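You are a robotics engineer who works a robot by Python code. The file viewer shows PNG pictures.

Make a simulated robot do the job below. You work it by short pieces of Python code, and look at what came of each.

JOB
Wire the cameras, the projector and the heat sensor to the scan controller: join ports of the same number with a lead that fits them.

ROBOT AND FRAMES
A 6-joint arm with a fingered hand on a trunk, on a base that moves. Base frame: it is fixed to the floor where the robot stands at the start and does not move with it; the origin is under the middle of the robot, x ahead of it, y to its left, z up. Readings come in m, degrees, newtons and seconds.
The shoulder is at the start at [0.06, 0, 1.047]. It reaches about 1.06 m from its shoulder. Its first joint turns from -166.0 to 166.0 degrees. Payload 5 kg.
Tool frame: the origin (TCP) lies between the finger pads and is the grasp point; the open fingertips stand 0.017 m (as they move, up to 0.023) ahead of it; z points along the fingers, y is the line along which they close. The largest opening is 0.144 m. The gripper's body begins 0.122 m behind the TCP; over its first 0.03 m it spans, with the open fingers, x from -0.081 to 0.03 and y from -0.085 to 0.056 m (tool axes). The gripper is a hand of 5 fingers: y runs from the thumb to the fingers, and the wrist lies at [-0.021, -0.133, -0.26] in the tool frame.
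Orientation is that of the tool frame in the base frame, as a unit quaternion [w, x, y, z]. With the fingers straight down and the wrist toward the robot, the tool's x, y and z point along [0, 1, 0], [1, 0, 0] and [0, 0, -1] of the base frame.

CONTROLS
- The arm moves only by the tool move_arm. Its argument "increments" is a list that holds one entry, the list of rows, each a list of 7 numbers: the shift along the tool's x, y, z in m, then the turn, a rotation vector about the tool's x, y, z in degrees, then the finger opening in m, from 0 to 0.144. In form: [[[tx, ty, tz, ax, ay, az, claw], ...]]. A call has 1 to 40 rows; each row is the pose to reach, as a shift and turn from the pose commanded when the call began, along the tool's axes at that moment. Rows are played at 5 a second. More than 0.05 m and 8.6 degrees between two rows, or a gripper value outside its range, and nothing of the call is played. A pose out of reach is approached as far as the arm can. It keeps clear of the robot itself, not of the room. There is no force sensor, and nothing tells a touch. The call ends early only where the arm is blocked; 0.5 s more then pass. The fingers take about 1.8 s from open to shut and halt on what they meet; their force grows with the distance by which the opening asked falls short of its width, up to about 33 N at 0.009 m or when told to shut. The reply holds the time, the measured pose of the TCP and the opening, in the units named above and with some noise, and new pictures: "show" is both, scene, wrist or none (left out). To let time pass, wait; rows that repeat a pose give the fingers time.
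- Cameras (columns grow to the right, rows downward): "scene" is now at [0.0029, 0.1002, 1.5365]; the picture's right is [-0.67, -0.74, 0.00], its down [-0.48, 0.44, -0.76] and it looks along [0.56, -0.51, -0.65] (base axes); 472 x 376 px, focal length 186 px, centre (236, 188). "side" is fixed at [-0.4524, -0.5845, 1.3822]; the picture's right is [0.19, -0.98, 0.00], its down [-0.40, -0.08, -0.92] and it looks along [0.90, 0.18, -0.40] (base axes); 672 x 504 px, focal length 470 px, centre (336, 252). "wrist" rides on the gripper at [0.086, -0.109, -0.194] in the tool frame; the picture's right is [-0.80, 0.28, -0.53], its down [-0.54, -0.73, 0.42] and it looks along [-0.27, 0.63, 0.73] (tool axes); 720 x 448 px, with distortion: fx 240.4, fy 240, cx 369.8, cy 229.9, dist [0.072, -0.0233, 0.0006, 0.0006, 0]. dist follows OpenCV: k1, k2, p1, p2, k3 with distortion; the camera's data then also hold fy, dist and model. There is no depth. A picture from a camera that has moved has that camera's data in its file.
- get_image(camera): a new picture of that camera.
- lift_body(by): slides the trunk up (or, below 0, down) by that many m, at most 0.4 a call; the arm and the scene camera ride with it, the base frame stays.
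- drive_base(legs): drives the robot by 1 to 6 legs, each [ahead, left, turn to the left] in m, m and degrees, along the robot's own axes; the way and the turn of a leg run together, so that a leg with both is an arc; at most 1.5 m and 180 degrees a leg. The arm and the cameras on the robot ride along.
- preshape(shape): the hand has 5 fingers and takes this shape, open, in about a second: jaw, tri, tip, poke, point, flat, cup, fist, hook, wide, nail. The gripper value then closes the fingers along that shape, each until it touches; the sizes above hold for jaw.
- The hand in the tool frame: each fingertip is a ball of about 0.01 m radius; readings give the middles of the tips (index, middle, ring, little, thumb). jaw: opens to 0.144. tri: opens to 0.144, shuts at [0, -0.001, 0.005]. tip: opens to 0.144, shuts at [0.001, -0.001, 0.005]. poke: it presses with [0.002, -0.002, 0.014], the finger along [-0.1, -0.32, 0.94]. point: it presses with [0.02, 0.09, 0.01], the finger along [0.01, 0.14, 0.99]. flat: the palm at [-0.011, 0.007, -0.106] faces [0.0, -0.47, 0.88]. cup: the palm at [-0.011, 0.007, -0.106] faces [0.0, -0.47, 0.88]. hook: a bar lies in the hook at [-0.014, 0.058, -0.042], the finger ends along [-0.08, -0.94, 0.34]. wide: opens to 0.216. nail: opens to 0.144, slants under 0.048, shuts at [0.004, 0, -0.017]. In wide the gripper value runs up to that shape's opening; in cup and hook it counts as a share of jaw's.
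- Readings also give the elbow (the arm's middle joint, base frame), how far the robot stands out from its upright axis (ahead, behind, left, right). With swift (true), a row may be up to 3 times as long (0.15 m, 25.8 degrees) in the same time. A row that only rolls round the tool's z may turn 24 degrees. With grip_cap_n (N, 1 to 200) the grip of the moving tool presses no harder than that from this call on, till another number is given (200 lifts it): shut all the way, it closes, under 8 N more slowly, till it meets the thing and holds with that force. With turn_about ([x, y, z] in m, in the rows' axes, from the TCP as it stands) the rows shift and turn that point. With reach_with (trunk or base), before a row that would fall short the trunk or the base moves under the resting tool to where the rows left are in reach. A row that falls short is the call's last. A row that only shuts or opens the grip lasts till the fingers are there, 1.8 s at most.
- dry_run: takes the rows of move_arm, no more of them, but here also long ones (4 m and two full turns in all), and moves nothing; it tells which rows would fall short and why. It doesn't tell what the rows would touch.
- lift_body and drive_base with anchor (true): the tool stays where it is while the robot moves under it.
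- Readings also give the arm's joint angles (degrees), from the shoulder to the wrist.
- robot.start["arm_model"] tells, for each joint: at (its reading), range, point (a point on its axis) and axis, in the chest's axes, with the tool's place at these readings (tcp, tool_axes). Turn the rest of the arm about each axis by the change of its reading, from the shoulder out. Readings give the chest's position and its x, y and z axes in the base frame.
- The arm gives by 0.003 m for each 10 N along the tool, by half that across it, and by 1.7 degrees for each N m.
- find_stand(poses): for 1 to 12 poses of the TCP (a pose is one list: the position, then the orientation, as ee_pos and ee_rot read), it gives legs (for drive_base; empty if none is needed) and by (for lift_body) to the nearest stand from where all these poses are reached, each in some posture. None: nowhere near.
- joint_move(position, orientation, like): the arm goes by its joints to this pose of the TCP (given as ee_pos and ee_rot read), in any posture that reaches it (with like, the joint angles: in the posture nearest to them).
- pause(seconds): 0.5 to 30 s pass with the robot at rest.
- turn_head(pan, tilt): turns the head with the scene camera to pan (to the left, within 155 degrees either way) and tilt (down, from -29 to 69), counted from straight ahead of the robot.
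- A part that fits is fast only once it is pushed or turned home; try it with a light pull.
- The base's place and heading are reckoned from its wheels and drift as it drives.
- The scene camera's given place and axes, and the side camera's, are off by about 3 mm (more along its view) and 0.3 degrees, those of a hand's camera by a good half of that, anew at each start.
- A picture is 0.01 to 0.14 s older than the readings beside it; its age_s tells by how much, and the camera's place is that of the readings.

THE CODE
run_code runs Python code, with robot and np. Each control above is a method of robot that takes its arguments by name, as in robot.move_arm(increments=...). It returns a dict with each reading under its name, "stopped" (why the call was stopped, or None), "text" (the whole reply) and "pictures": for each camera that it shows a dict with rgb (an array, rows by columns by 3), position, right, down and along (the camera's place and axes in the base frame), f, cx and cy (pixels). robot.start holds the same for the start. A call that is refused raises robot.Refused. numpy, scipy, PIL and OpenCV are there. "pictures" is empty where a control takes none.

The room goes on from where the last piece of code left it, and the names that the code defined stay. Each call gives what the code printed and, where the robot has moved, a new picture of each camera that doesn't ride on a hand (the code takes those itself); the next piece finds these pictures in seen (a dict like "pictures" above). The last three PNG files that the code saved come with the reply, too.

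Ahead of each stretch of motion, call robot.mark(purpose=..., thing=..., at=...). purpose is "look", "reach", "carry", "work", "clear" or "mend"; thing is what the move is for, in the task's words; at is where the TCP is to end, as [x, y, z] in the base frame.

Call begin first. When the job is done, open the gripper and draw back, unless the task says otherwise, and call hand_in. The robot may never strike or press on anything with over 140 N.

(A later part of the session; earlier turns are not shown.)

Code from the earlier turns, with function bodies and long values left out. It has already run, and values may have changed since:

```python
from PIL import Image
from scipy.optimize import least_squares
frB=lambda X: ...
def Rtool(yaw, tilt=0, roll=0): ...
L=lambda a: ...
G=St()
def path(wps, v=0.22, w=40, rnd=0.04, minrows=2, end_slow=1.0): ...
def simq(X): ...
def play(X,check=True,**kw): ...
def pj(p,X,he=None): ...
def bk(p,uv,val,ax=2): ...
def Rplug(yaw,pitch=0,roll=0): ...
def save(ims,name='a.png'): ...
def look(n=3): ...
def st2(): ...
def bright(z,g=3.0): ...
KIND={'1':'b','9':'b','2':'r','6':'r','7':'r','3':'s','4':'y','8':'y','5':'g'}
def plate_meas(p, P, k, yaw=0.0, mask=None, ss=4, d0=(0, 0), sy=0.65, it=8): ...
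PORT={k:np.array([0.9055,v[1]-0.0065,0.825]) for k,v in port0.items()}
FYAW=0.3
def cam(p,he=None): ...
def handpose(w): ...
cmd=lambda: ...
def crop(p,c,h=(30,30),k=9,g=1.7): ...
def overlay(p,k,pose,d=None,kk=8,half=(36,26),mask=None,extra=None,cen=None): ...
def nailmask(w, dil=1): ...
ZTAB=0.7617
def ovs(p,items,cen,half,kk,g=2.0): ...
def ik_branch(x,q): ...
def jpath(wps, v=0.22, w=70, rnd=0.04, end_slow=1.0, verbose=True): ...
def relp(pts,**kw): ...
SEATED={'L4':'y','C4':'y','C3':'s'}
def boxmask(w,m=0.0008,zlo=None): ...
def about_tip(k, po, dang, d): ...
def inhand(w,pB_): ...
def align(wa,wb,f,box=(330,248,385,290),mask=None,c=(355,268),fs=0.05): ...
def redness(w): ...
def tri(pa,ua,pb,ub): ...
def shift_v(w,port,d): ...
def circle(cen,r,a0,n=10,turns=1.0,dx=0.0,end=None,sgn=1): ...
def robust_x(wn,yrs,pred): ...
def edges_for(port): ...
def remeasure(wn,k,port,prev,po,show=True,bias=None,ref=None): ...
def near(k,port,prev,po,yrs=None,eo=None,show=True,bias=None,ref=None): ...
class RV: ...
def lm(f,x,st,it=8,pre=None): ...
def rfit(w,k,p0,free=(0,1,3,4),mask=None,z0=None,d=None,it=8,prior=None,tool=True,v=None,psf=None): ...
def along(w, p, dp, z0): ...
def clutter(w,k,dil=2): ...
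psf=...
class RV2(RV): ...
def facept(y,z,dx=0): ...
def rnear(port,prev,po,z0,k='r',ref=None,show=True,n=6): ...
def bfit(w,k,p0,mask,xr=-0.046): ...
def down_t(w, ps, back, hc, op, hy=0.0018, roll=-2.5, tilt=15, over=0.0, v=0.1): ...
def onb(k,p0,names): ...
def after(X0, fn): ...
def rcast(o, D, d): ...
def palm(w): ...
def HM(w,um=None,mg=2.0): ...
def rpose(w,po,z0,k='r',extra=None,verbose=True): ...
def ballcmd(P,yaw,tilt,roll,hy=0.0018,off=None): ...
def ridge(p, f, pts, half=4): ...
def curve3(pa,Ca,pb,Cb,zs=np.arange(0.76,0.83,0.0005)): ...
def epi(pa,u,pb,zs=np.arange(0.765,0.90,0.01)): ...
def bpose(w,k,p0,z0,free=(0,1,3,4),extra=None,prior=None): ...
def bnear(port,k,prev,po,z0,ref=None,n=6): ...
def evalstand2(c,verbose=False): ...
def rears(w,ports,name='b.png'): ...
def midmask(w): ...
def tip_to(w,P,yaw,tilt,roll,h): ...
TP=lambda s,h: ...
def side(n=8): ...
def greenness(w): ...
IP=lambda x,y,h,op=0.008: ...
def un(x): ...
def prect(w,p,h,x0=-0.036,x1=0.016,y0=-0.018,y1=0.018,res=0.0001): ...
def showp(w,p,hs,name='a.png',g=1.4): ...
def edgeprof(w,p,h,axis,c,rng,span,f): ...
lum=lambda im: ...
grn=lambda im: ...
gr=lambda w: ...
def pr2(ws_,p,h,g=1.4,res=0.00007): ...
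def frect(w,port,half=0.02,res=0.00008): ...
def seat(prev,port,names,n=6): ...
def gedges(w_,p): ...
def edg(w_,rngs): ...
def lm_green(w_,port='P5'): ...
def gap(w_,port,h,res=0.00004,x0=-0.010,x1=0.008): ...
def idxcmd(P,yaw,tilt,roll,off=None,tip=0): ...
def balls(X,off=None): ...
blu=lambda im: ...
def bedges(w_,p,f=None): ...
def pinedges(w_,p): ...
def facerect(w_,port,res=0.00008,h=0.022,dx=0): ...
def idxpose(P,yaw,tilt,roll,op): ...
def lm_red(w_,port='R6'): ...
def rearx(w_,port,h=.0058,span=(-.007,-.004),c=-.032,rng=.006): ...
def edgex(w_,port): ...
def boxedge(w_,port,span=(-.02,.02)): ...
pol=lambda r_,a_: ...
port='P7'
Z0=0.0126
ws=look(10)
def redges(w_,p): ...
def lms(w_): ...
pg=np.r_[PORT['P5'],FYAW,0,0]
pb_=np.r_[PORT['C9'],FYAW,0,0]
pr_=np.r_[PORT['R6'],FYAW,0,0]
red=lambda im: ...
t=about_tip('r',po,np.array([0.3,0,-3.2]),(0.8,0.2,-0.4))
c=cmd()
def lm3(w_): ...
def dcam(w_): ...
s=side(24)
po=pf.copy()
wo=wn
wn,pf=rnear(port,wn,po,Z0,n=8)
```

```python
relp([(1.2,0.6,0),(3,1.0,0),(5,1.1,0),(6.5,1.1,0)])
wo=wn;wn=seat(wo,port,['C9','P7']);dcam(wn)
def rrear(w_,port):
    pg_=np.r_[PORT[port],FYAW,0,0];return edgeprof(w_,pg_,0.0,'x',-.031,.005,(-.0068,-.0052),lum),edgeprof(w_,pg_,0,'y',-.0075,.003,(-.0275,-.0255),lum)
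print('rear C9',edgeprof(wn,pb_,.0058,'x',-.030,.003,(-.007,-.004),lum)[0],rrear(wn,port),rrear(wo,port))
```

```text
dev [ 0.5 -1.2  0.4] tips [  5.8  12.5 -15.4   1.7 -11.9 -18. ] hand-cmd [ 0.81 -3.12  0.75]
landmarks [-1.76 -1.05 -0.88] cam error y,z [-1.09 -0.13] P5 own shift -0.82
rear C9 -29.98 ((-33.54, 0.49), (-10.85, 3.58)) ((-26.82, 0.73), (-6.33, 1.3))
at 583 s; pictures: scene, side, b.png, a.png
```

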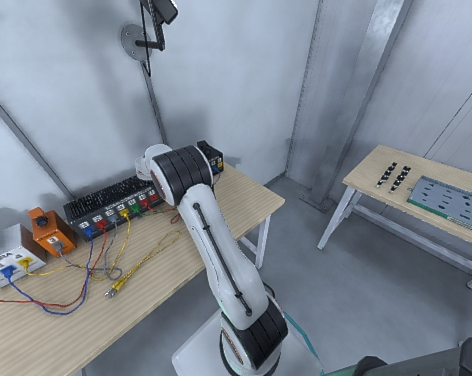

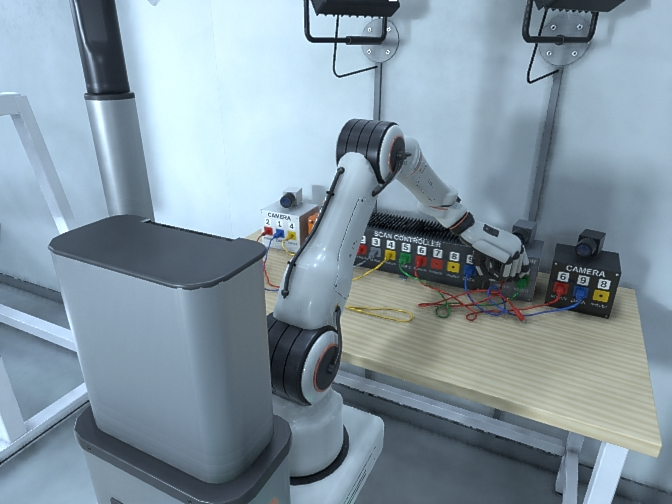

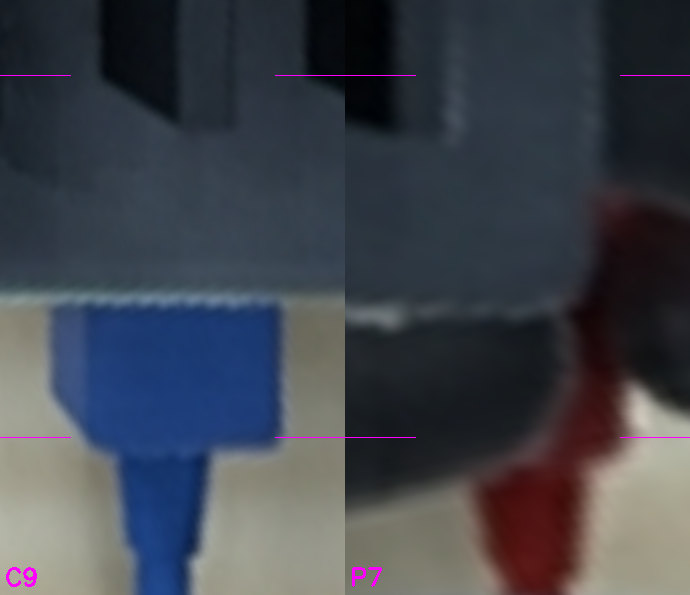

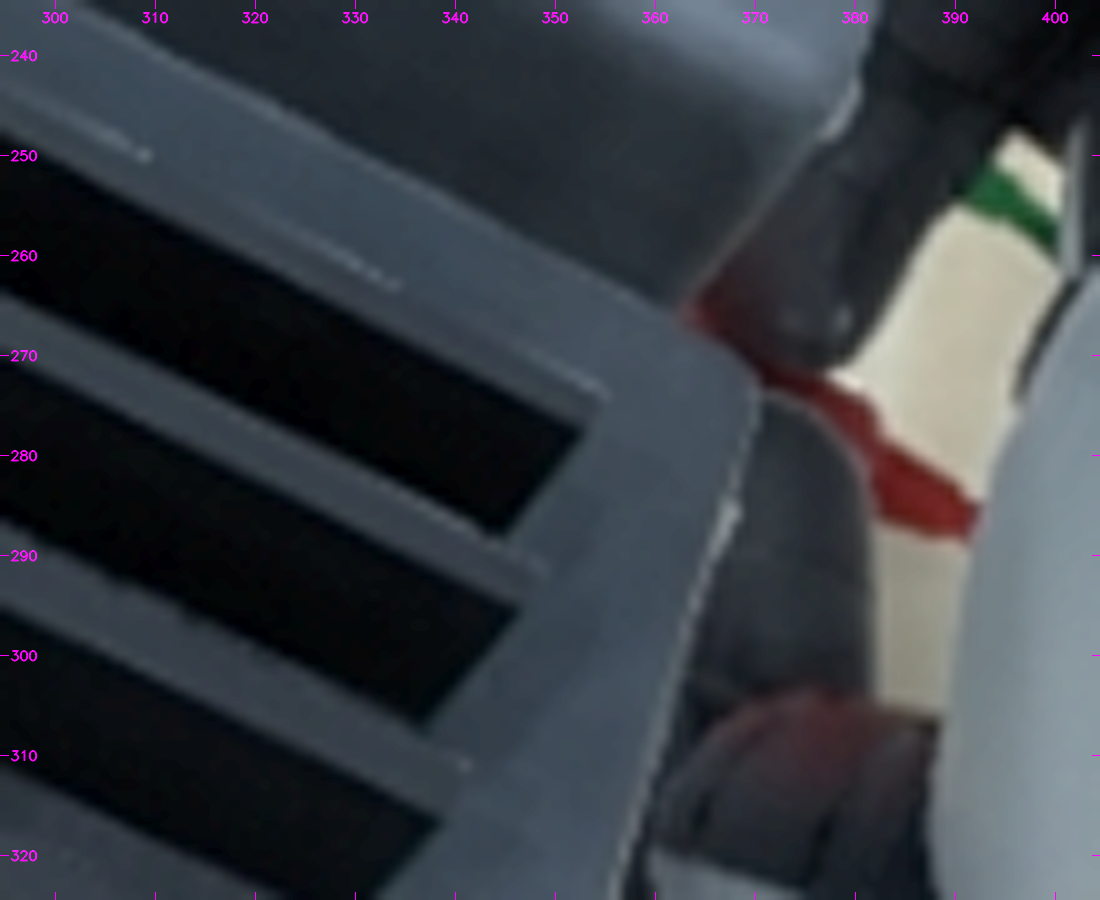

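```python
robot.mark(purpose='work',thing='red lead (7): press home and light pull at projector port 7',at=L(frB(G.cp+[-0.007,0,0])))
relp([(1.2,0.3,0),(2.5,0.4,0)]);w3=seat(wn,port,['C9','P7'],n=6);print('rear C9',edgeprof(w3,pb_,.0058,'x',-.030,.003,(-.007,-.004),lum)[0]);rears(w3,['C9','P7'],'c.png')
relp([(-3,-0.6,0),(-6,-1.2,0)]);relp([(-1,0,0),(-2.6,0,0),(-4.2,0,0)],grip_cap_n=4)
w4=seat(w3,port,['C9','P7']);print('rear C9',edgeprof(w4,pb_,.0058,'x',-.030,.003,(-.007,-.004),lum)[0],G.open)
```

```text
dev [-1.7 -1.4  0.5] tips [  5.8  12.5 -15.4   1.7 -11.9 -18. ] hand-cmd [-1.34 -3.36  0.86]
rear C9 -29.94
dev [5.7 1.2 0.2] tips [  3.6  13.3 -16.3   3.5 -13.4 -17.8] hand-cmd [ 6.09 -1.84  1.  ]
rear C9 -29.74 0.0056
at 586 s; pictures: scene, side, c.png, b.png, a.png
```

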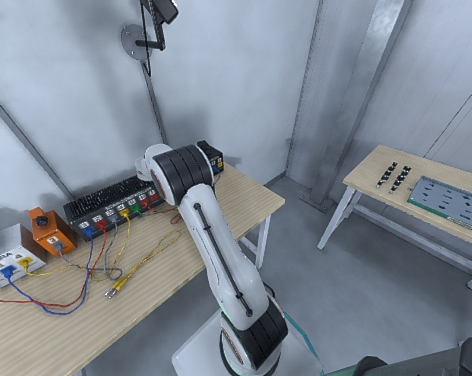

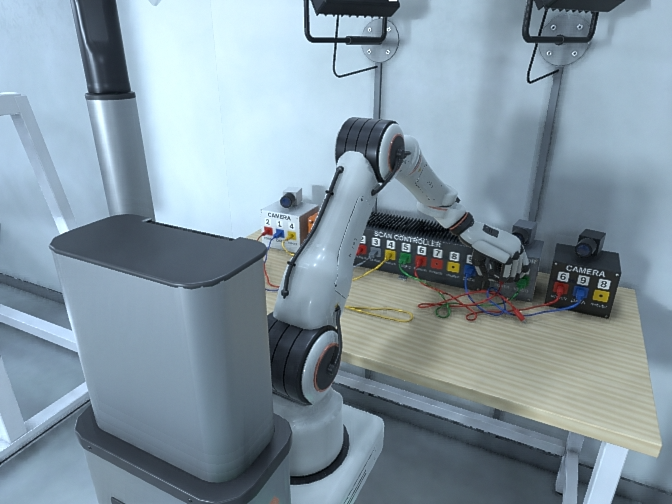

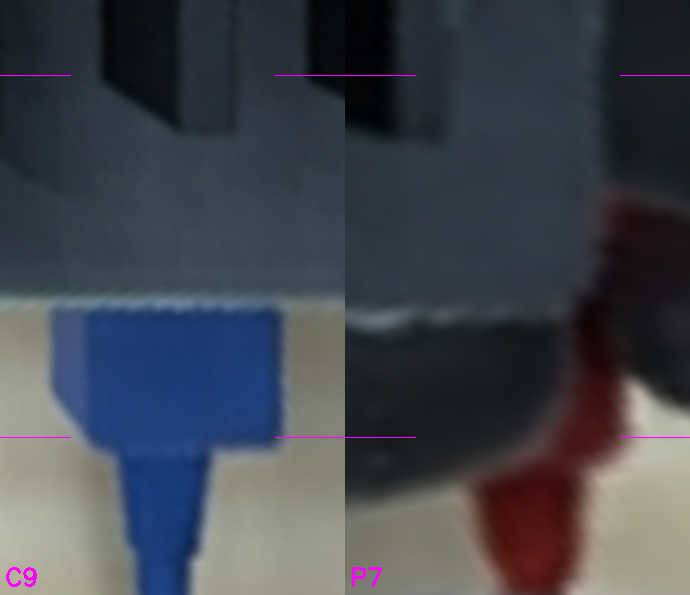

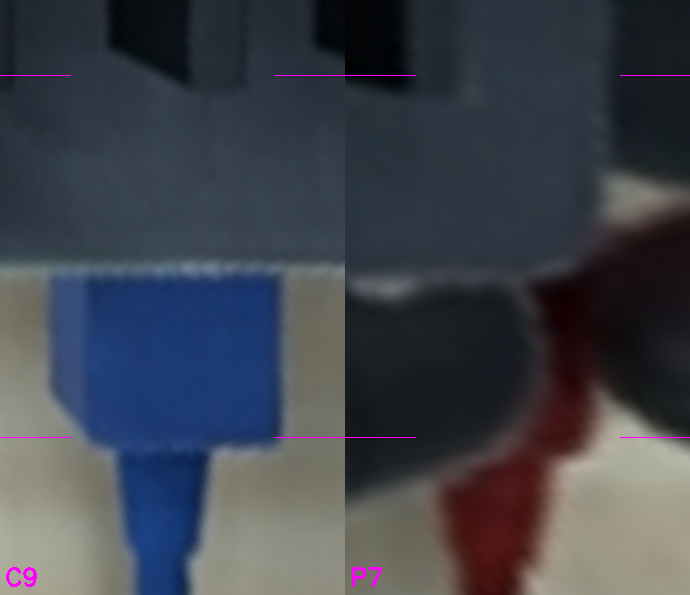

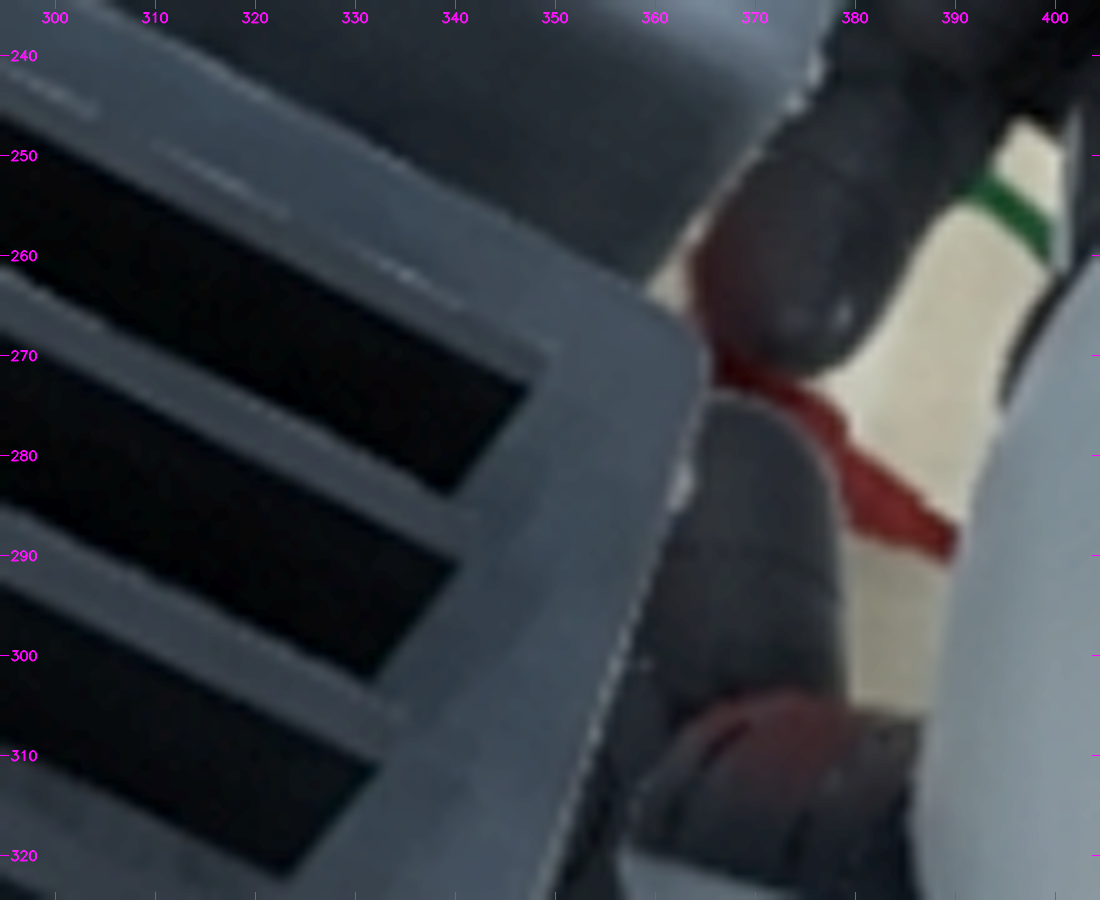

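```python
SEATED['P7']='r'
s=side(24);Image.fromarray(crop(s,(500,305),(45,30),15,1.3)).save('a.png')
for z in (0.003,0.006,0.012): print(z,bk(s,np.array([524.,323.]),ZTAB+z))
Image.fromarray(bright(w4['rgb'],1.3)).resize((1440,896),Image.BICUBIC).save('c.png')
```

```text
0.003 [ 0.7918 -0.6555  0.7647]
0.006 [ 0.7866 -0.6556  0.7677]
0.012 [ 0.7762 -0.6559  0.7737]
at 586 s; pictures: a.png, c.png
```

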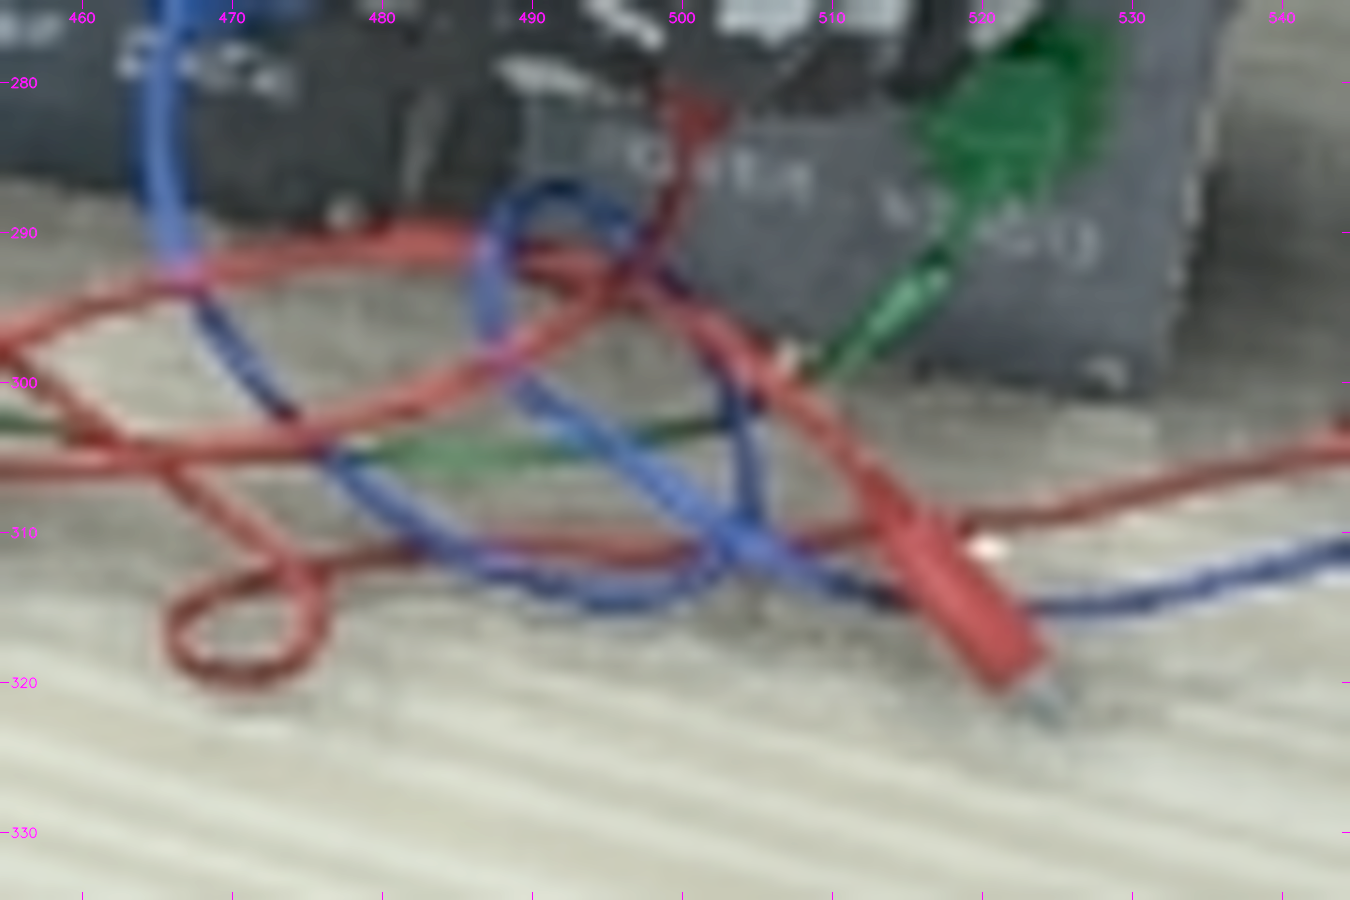

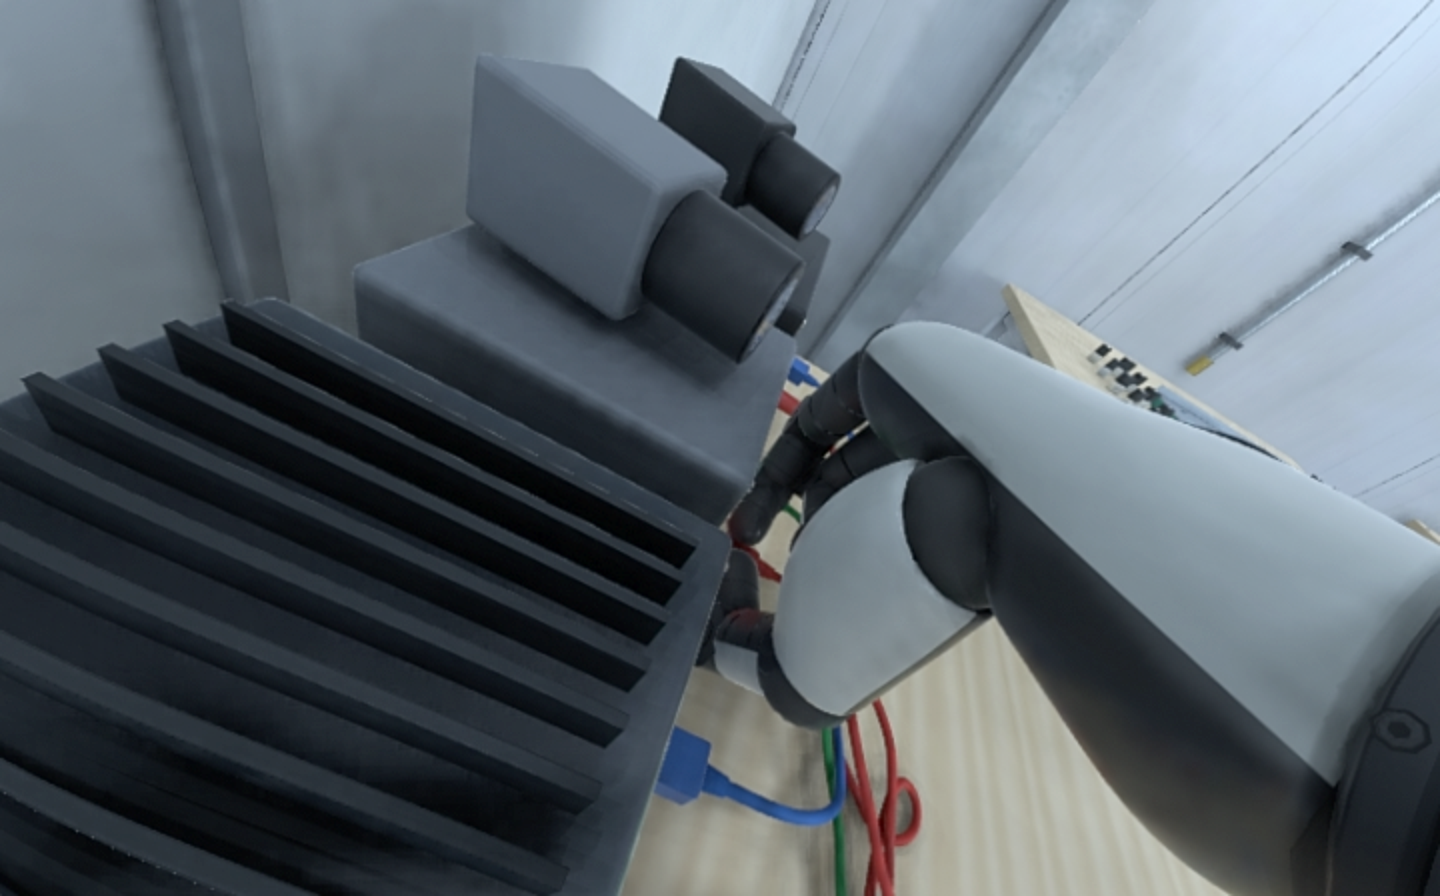

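```python
SPH=np.array([[0,-0.05,-0.03,0.018],[0,-0.06,-0.08,0.025],[-0.02,-0.025,-0.135,0.06],[-0.02,-0.08,-0.19,0.047],[-0.021,-0.133,-0.26,0.06],[0.086,-0.109,-0.194,0.03],[0.01,0.06,-0.07,0.015]])
BOX=np.array([[0.907,1.05,-0.535,-0.09,0.92],[0.909,1.05,-0.66,-0.55,0.893],[0.917,1.05,-0.635,-0.575,0.968],[0.909,1.05,-0.84,-0.69,0.893],[0.917,1.05,-0.795,-0.735,0.968]])
def clear(X):
    out=[]
    for x in np.atleast_2d(X):
        P=SPH[:,:3]@Rtool(*x[3:6]).T+x[:3]+[0.003,0,0]
        out.append([min(np.linalg.norm([max(b[0]-p[0],0,p[0]-b[1]),max(b[2]-p[1],0,p[1]-b[3]),max(0,p[2]-b[4])]) for b in BOX)-r for p,r in zip(P,SPH[:,3])])
    return (np.array(out)*1000).round().astype(int)
print('now',clear(cmd()))
OFF=np.array([0.0035,-0.001,0.0003])
t=np.r_[ballcmd([0.797,-0.640,ZTAB+0.058],-110,-5,8),0.028];c=cmd()
a=c.copy();a[:3]+=[-0.004,0,0.013];b=c.copy();b[:3]+=[-0.03,-0.003,0.035];b[3]=-12;b[5]=-6
m=np.r_[0.80,-0.615,0.84,-60,5,3]
X0=np.array([np.r_[c+[0,0,0.001,0,0,0],0.011],np.r_[c+[0,0,0.004,0,0,0],0.014],np.r_[a,0.016]])
X=after(X0,lambda:jpath([[*b,0.02],[*m,0.028],t],v=0.2,rnd=0.03));print(np.c_[X[:,:6].round(3),clear(X)][::2])
print(clear(np.r_[ballcmd([0.80,-0.635,ZTAB+0.024],-113,-13,8)]),ik_branch(np.r_[ballcmd([0.80,-0.635,ZTAB+0.024],-113,-13,8)],np.array([28,37,0,87,-45,115,150.])))
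```

```text
now [[10 11  5 45 83 39  9]]
rows 19 max turn 8.2 tilt -5.0 9.0 roll -10.0 9.0 {'err': np.float64(0.0001), 'smin': np.float64(0.035), 'dq': array([2., 2., 0., 3., 2., 5., 3.]), 'q': array([ 25.,  57.,   0.,  42., -54., 143., 118.]), 'lo': array([  4.,  32.,   0.,  42., -77.,  69.,  97.]), 'hi': array([ 25.,  57.,   0.,  90., -54., 143., 118.])}
[[   0.882   -0.583    0.809    1.425    9.347  -10.716   10.      11.       6.      46.      84.      40.       9.   ]
 [   0.878   -0.583    0.821    1.425    9.347  -10.716   14.      15.      13.      57.      96.      52.      14.   ]
 [   0.871   -0.584    0.827   -2.367    9.454   -9.565   18.      18.      19.      63.     101.      62.      26.   ]
 [   0.854   -0.588    0.838  -12.555    9.439   -6.564   26.      23.      34.      74.     113.      80.      54.   ]
 [   0.838   -0.594    0.841  -24.276    9.07    -3.946   32.      25.      43.      77.     116.      69.      79.   ]
 [   0.824   -0.602    0.841  -36.697    8.271   -1.402   37.      28.      46.      71.     117.      51.     103.   ]
 [   0.812   -0.609    0.839  -50.363    7.021    1.584   40.      36.      49.      57.     101.      47.     126.   ]
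 [   0.803   -0.616    0.833  -65.554    4.988    4.907   43.      38.      52.      45.      83.      45.     146.   ]
 [   0.798   -0.623    0.824  -81.783    1.961    7.659   45.      37.      52.      38.      72.      52.     160.   ]
 [   0.797   -0.629    0.811  -98.192   -1.884    8.747   47.      38.      51.      32.      64.      42.     165.   ]
 [   0.796   -0.633    0.804 -108.703   -4.654    8.153   50.      41.      50.      30.      60.      51.     165.   ]]
[[ 49  43  46  35  33  56 164]] [ 27.116   59.0612   0.      43.3861 -43.6038 137.514  118.6694]
at 586 s; pictures: none, as the robot has not moved
```

```python
t=np.r_[ballcmd([0.795,-0.642,ZTAB+0.056],-110,-4,10),0.028];m=np.r_[0.80,-0.615,0.84,-60,5,4]
X=after(X0,lambda:jpath([[*b,0.02],[*m,0.028],t],v=0.2,w=60,rnd=0.03));print(clear(X).min(0))
robot.mark(purpose='clear',thing='red lead (7): let go at projector port 7',at=L(frB(a[:3])))
play(X[:3],grip_cap_n=5)
robot.mark(purpose='reach',thing='red lead (7): second plug',at=L(frB(t[:3])))
play(X[3:])
w=look(10);w['corr']=np.zeros(6);st2();s=side(24)
Image.fromarray(bright(w['rgb'],1.3)).resize((1440,896),Image.BICUBIC).save('c.png')
Image.fromarray(crop(w,(350,275),(70,55),8,1.4)).save('a.png');Image.fromarray(crop(s,(505,305),(45,30),15,1.3)).save('b.png')
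```

```text
rows 19 max turn 8.3 tilt -4.0 10.0 roll -10.0 11.0 {'err': np.float64(0.0001), 'smin': np.float64(0.045), 'dq': array([2., 2., 0., 3., 3., 5., 4.]), 'q': array([ 24.,  54.,   0.,  47., -49., 134., 124.]), 'lo': array([  4.,  32.,   0.,  47., -77.,  69.,  98.]), 'hi': array([ 24.,  54.,   0.,  90., -49., 134., 124.])}
[10 11  6 36 62 40  9]
t 591.0 tcp [ 0.7996 -0.6374  0.801 ] [-109.4    -3.96    9.98] dev mm [ 5.2 -1.1  0.6] [ 0.6   0.04 -0.02] open 0.0259 tips [  3.5  24.9 -15.3   3.1 -24.9 -17.9]
at 591 s; pictures: scene, side, c.png, a.png, b.png
```

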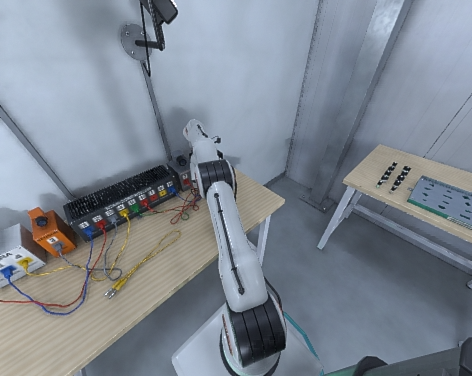

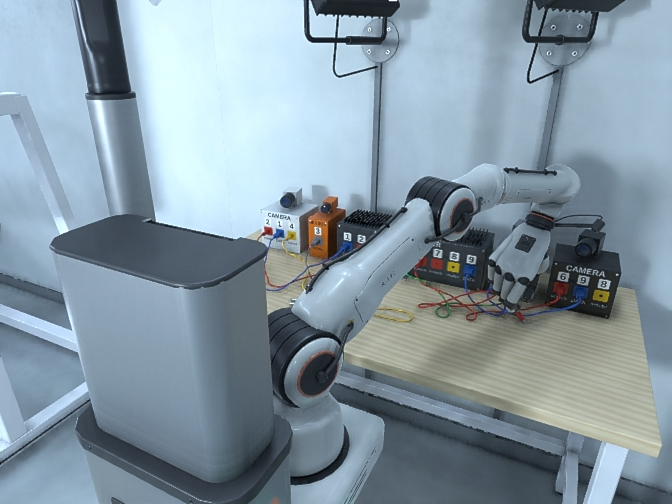

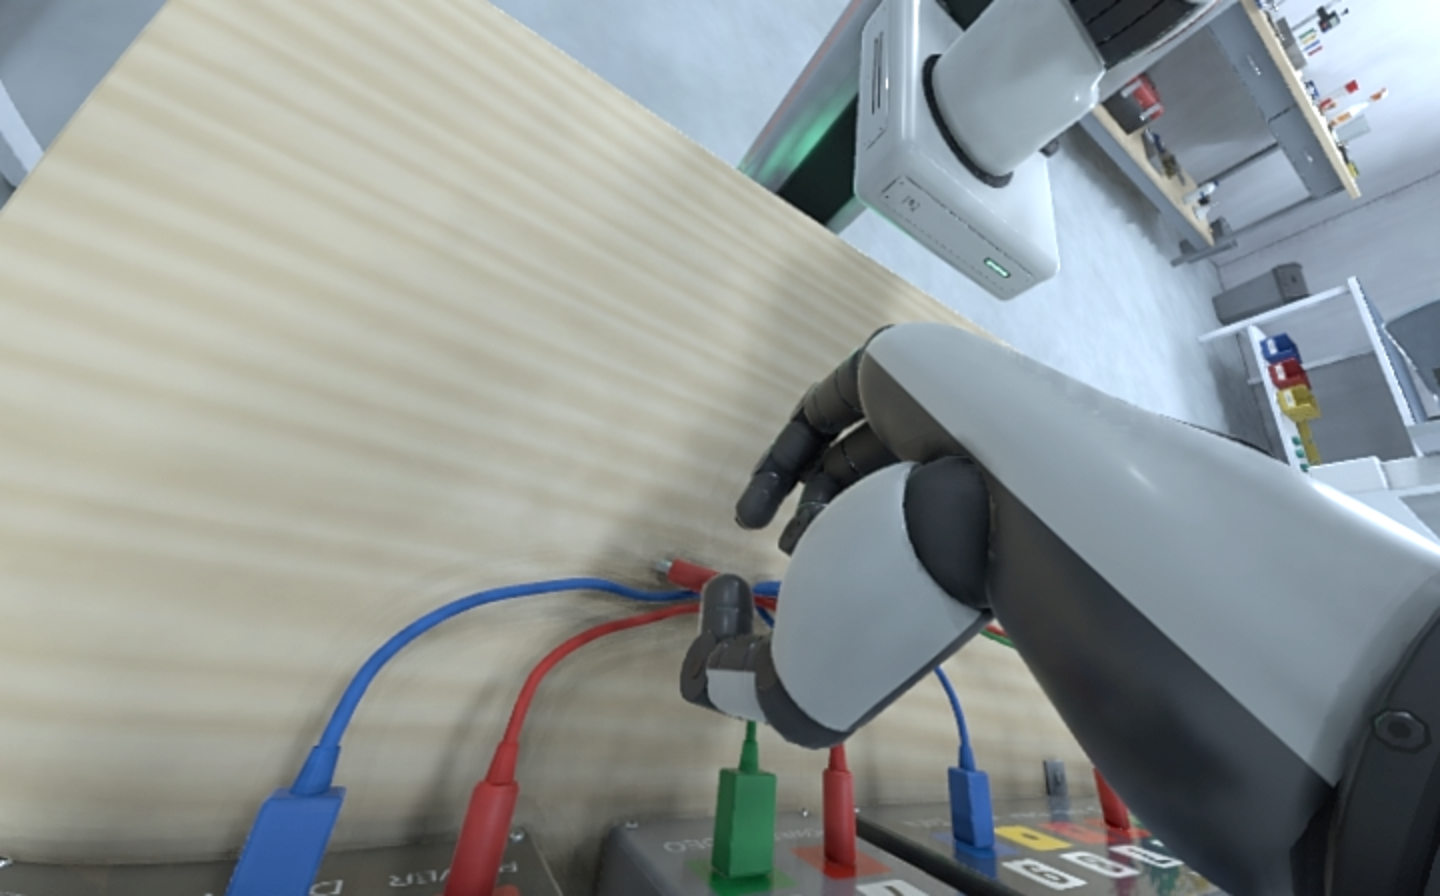

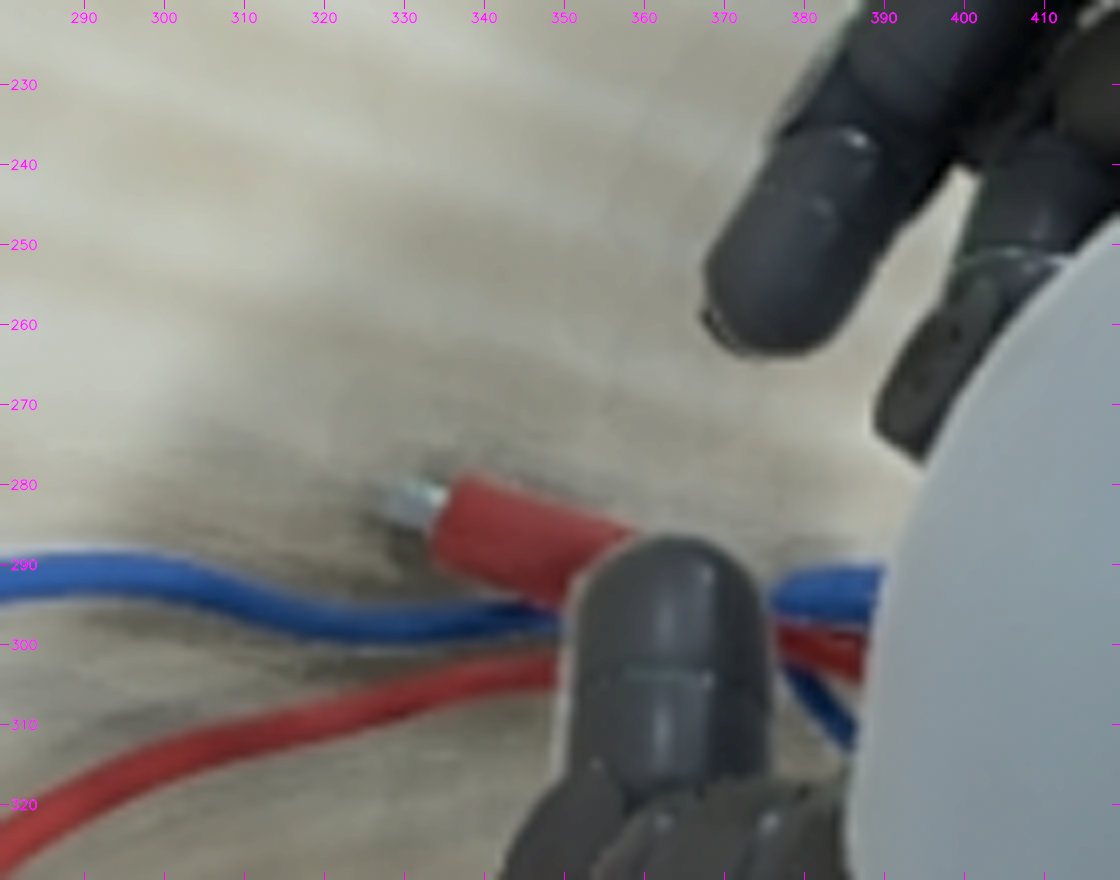

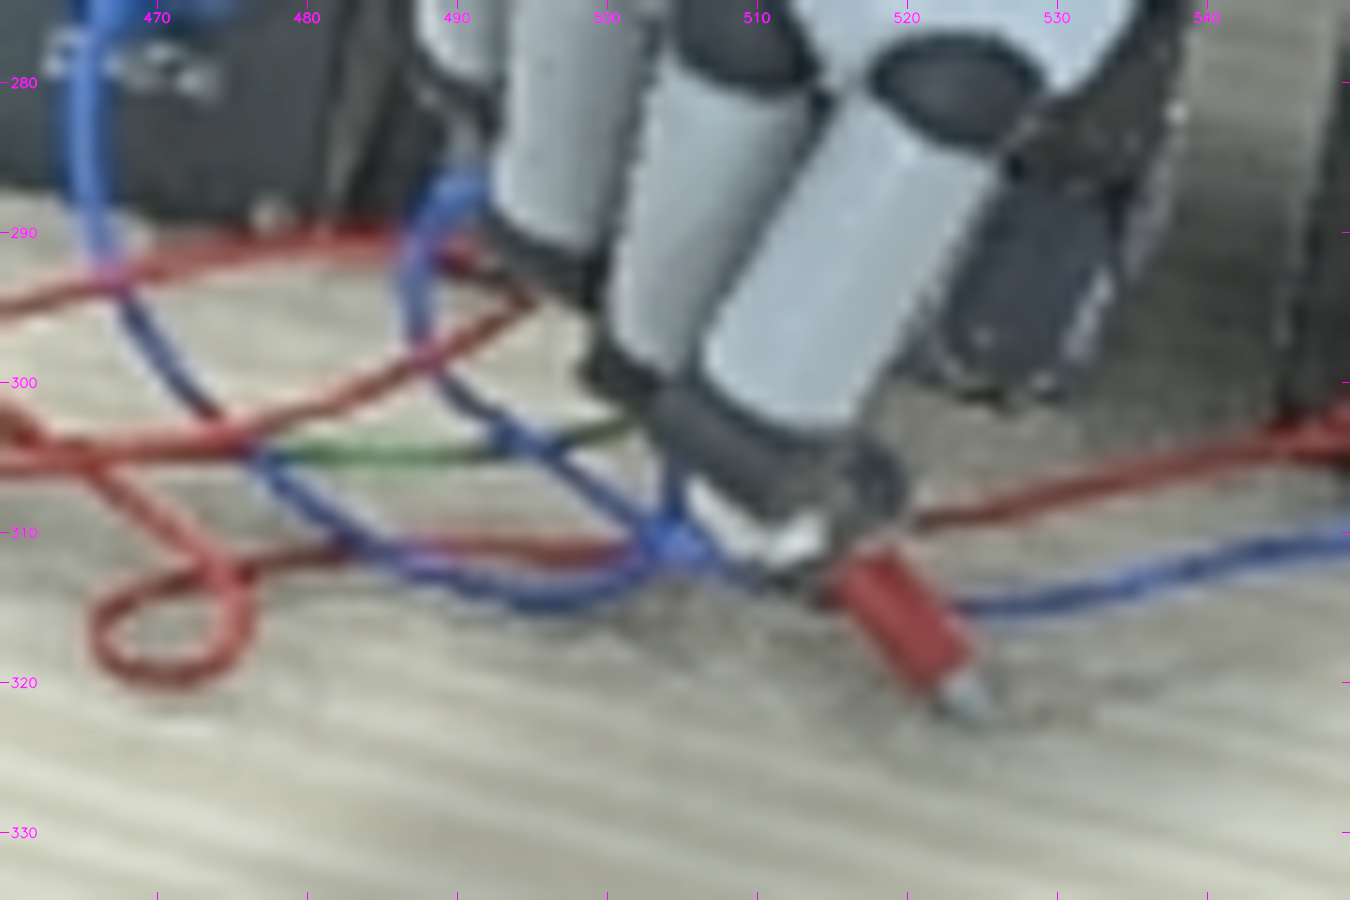

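```python
def axpt(p,l): return p[:3]+l*Rplug(p[3],p[4])[:,0]
def lined(u,a,b): a=np.array(a,float);b=np.array(b,float);n=np.array([a[1]-b[1],b[0]-a[0]]);return (u-a)@n/np.linalg.norm(n)
def f(p):
    r=[(pj(w,axpt(p,0))-[335.3,283.1])/0.4,(pj(w,axpt(p,0.0092))-[328.2,281.6])/0.8,[lined(pj(w,axpt(p,-0.02)),(335.3,283.1),(352,289.6))/0.4],
       (pj(s,axpt(p,0))-[522.6,319.2])/0.25,(pj(s,axpt(p,0.0092))-[525,322.2])/0.5,(pj(s,axpt(p,-0.0295))-[514.7,310.6])/0.3]
    return np.concatenate(r)
r=least_squares(f,[0.795,-0.648,0.77,-110,-25]);print(r.x,r.fun.round(1));pA=np.r_[r.x,0]
print('heights: tip',axpt(pA,0.0098)[2]-ZTAB,'shoulder',pA[2]-ZTAB,'rim',pA[2]-ZTAB-0.00615*np.cos(np.radians(pA[4])),'grasp',axpt(pA,-0.017)-[0,0,ZTAB])
save([overlay(w,'r',pA,kk=10,half=(30,24))]+ovs(s,[('r',pA)],(519,314),(12,12),20,1.3),'a.png')
Cb=np.array([(300,291.5),(310,295),(320,298),(330,298.3),(340,297),(348,296.5),(378,293.5),(386,293)]);Cs=np.array([(545,311),(535,312.6),(529,314.5),(524,315.2),(512,314.3),(504,310.5),(496,305),(489,300),(487,293)])
print((curve3(w,Cb,s,Cs)-[0,0,ZTAB,0]).round(4))
Cb=np.array([(290,318),(305,312),(320,308),(335,304),(347,302.5)]);Cs=np.array([(548,303.5),(535,306),(521,309),(500,311.3),(480,311.5)])
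print((curve3(w,Cb,s,Cs)-[0,0,ZTAB,0]).round(4))
```

```text
[   0.8022   -0.6518    0.767  -106.6231  -34.4319] [ 1.9  1.5 -0.2 -1.  -0.3  1.9  2.1  1.6  1.  -0.7 -1.2]
heights: tip -0.00020222520313550874 shoulder 0.0053389478122657374 rim 0.00026643301510919336 grasp [ 0.8062 -0.6384  0.015 ]
[[ 0.8178 -0.6953  0.0333  0.0784]
 [ 0.8189 -0.6842  0.0273  0.0545]
 [ 0.8197 -0.672   0.0203  0.0616]
 [ 0.818  -0.659   0.0128  0.0909]
 [ 0.8151 -0.6471  0.0098  0.1865]
 [ 0.8134 -0.6382  0.0098  0.1198]
 [ 0.8057 -0.6057  0.0163  0.1094]
 [ 0.8042 -0.5983  0.0208  0.1432]]
[[ 0.8387 -0.7014  0.0433  1.2644]
 [ 0.8333 -0.6908  0.0433  0.1583]
 [ 0.8288 -0.6769  0.0378  0.0678]
 [ 0.8237 -0.6617  0.0328  0.1579]
 [ 0.8205 -0.6464  0.0258  0.0935]]
at 591 s; pictures: a.png
```

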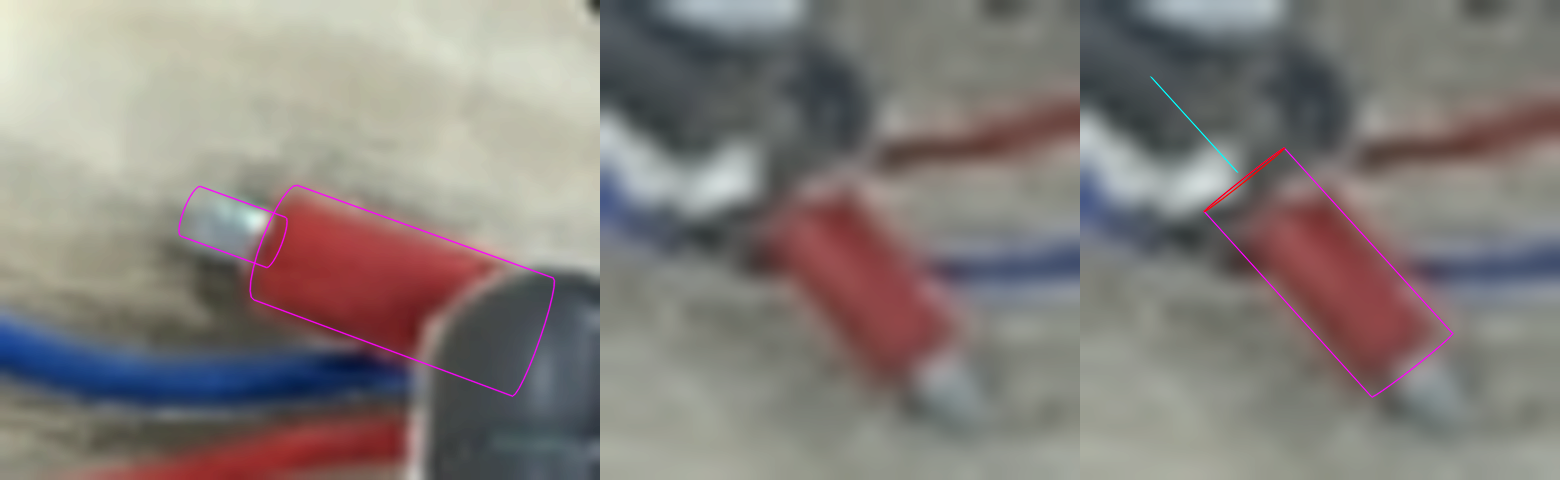

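```python
def seatedov(w_,ports,kk=7,half=(26,34)):
    return [overlay(w_,KIND[k[1]],np.r_[PORT[k],FYAW,0,0],kk=kk,half=half,cen=np.clip(pj(w_,PORT[k]-[0.018,0,0]),[half[0],half[1]],[719-half[0],447-half[1]])) for k in ports]
save(seatedov(w,['R6','P5','P7','C9']),'a.png')
r_=plate_meas(w,PORT['C8'],'y',FYAW,it=10);print(r_[0]-pj(w,PORT['C8']) if r_ is not None else None)
```

```text
[-0.657   0.2919]
at 591 s; pictures: a.png
```

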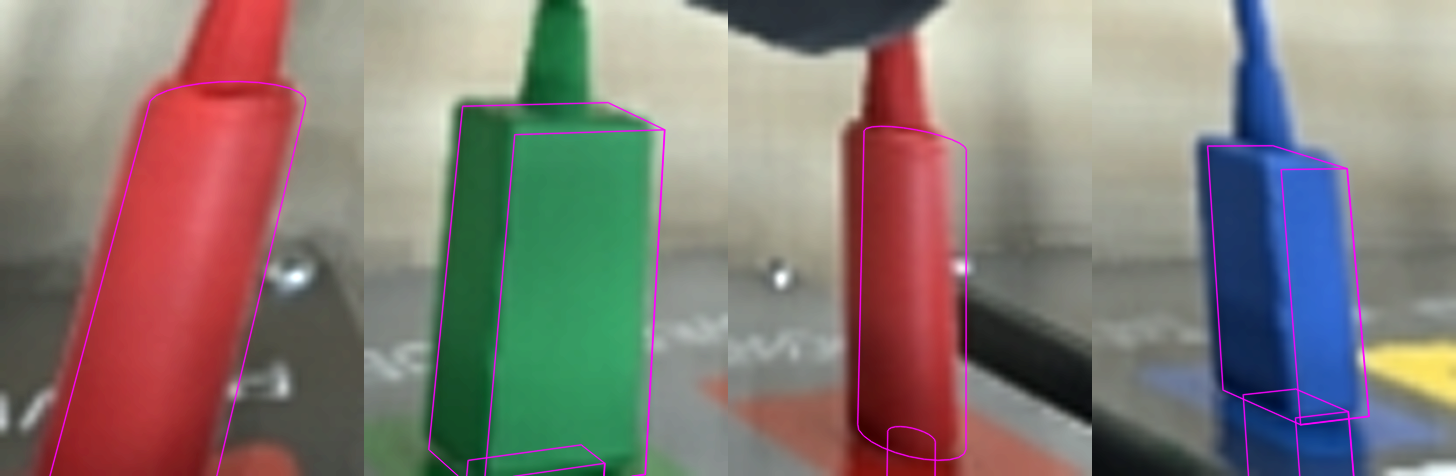

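```python
c_,Rc_=cam(dict(w,corr=np.zeros(6)));w['corr']=np.r_[Rc_.T@[0.0004,0.0012,0],0,0,0];print((cam(w)[0]-c_)*1000)
r=least_squares(lambda p:np.r_[f(p),(axpt(p,0.0071)[2]-ZTAB-0.0027)/0.0004],pA[:5]);print(r.x,r.fun.round(1));pA=np.r_[r.x,0]
mk=nailmask(w,1)|clutter(w,'r');mk[300:,:]=True
v=RV2(w,'r',pA,mk,ss=4,pad=3,xr=-0.03);v.wy=0.5;v.wcc=0.4;v.wp=0.35;pA2,sg,_=rfit(w,'r',pA,(0,1,3),v=v,psf=psf,it=5,tool=False);print(pA2)
save([overlay(w,'r',pA2,kk=10,half=(30,24),mask=mk)]+ovs(s,[('r',pA2)],(519,314),(12,12),20,1.3),'a.png')
Pg=axpt(pA2,-0.0178);t=tip_to(w,Pg,pA2[3],-18,10,[0.004,0.0052,0.0126]);print(t,Pg-[0,0,ZTAB],clear(t))
X=path([[*(t[:3]+[0,0,0.024]),*t[3:],0.018],[*(t[:3]+[0,0,0.008]),*t[3:],0.018],[*t,0.018]],v=0.05,w=25,rnd=0.008);print(simq(X),clear(X).min(0),len(X))
OFF=handpose(w)[0]-G.cp;print(OFF);print(balls(X).round(3))
```

```text
[0.3982 1.2006 0.    ]
[   0.8025   -0.6514    0.7679 -106.863   -32.8602] [ 1.   0.7 -0.7 -1.6 -0.2  1.6  0.6  1.5  0.2 -1.7 -1.9 -0.9]
[   0.8033   -0.6511    0.7679 -105.9864  -32.8602    0.    ]
[   0.8018   -0.6285    0.7665 -106.5499  -18.0943    9.9216] [ 0.8074 -0.6367  0.0158] [[ 46  42  50  44  28  46 165]]
{'err': np.float64(0.0), 'smin': np.float64(0.037), 'dq': array([1., 2., 0., 2., 2., 3., 6.]), 'q': array([ 28.,  60.,   0.,  43., -43., 138., 109.]), 'lo': array([ 24.,  54.,   0.,  42., -50., 134., 107.]), 'hi': array([ 28.,  60.,   0.,  47., -43., 141., 123.])} [ 46  42  50  36  28  46 165] 8
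[ 0.0045  0.0001 -0.0005]
[[ 0.772 -0.631  0.048  0.818 -0.647  0.059]
 [ 0.773 -0.631  0.046  0.819 -0.646  0.057]
 [ 0.775 -0.63   0.042  0.822 -0.645  0.054]
 [ 0.778 -0.629  0.037  0.824 -0.643  0.048]
 [ 0.778 -0.629  0.027  0.825 -0.643  0.038]
 [ 0.778 -0.629  0.019  0.825 -0.643  0.031]
 [ 0.778 -0.629  0.015  0.825 -0.643  0.026]
 [ 0.778 -0.629  0.013  0.825 -0.643  0.024]]
at 591 s; pictures: a.png
```

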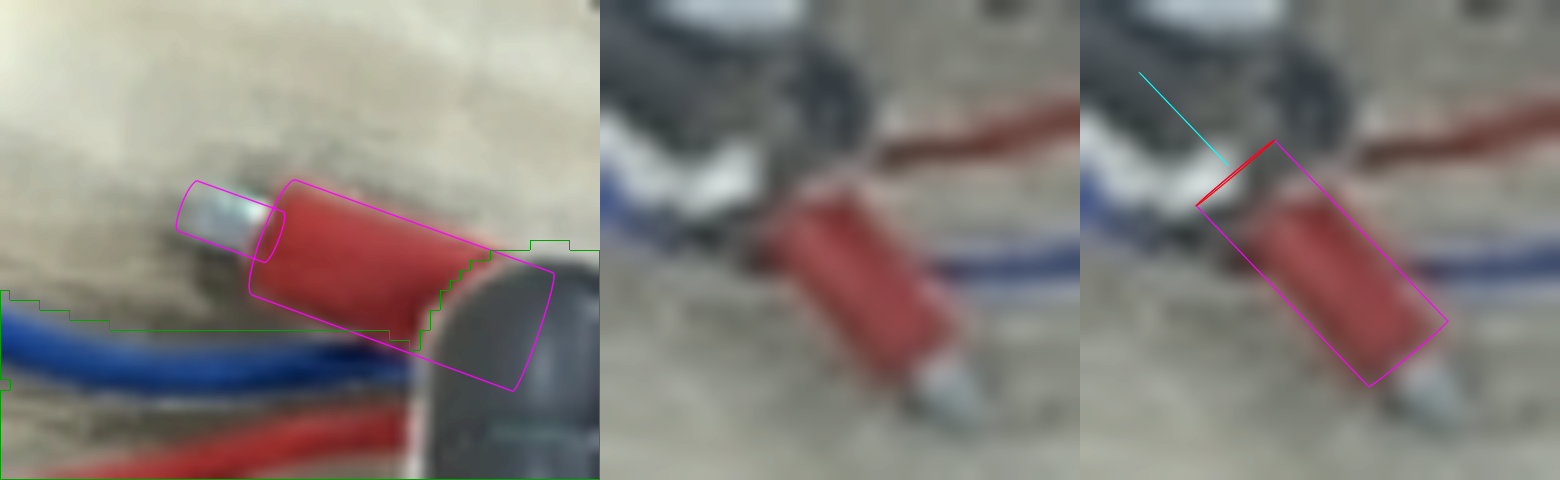

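```python
t[2]-=0.0005;lf=Rplug(pA2[3])[:,1];t[:3]+=lf*0.0005
X=path([[*(t[:3]+[0,0,0.022]-lf*0.006),*t[3:],0.018],[*(t[:3]+[0,0,0.011]-lf*0.005),*t[3:],0.018],[*(t[:3]+[0,0,0.005]-lf*0.0015),*t[3:],0.018],[*t,0.018]],v=0.04,w=20,rnd=0.004);print(simq(X),len(X))
robot.mark(purpose='reach',thing='red lead (7): second plug',at=L(frB(t[:3])))
play(X,grip_cap_n=10);wh=w;w=look(10);w['corr']=wh['corr'].copy();st2();s=side(24)
o,R=handpose(w);print('index now',o+R@(G.tips[0]*[1,-1,-1])-[0,0,ZTAB],'thumb',o+R@(G.tips[1]*[1,-1,-1])-[0,0,ZTAB],inhand(w,pA2))
save([overlay(w,'r',pA2,kk=10,half=(36,28)),crop(w,(360,275),(36,28),10,1.5)],'a.png');Image.fromarray(crop(s,(515,310),(30,22),20,1.3)).save('b.png')
```

```text
{'err': np.float64(0.0001), 'smin': np.float64(0.039), 'dq': array([1., 1., 0., 2., 2., 2., 4.]), 'q': array([ 28.,  60.,   0.,  43., -43., 138., 109.]), 'lo': array([ 24.,  54.,   0.,  43., -50., 134., 108.]), 'hi': array([ 28.,  60.,   0.,  47., -43., 139., 123.])} 10
t 593.1 tcp [ 0.8082 -0.6283  0.7671] [-106.34  -18.23    9.65] dev mm [5.9 0.3 1.1] [ 0.21 -0.14 -0.27] open 0.0171 tips [  4.1  19.7 -14.9   2.9 -21.1 -18.1]
index now [ 0.7844 -0.6291  0.014 ] thumb [ 0.8225 -0.6402  0.0242] [  0.0228   0.0029   0.0086  -5.0365 -14.3111  -9.5346]
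at 593 s; pictures: scene, side, a.png, b.png
```

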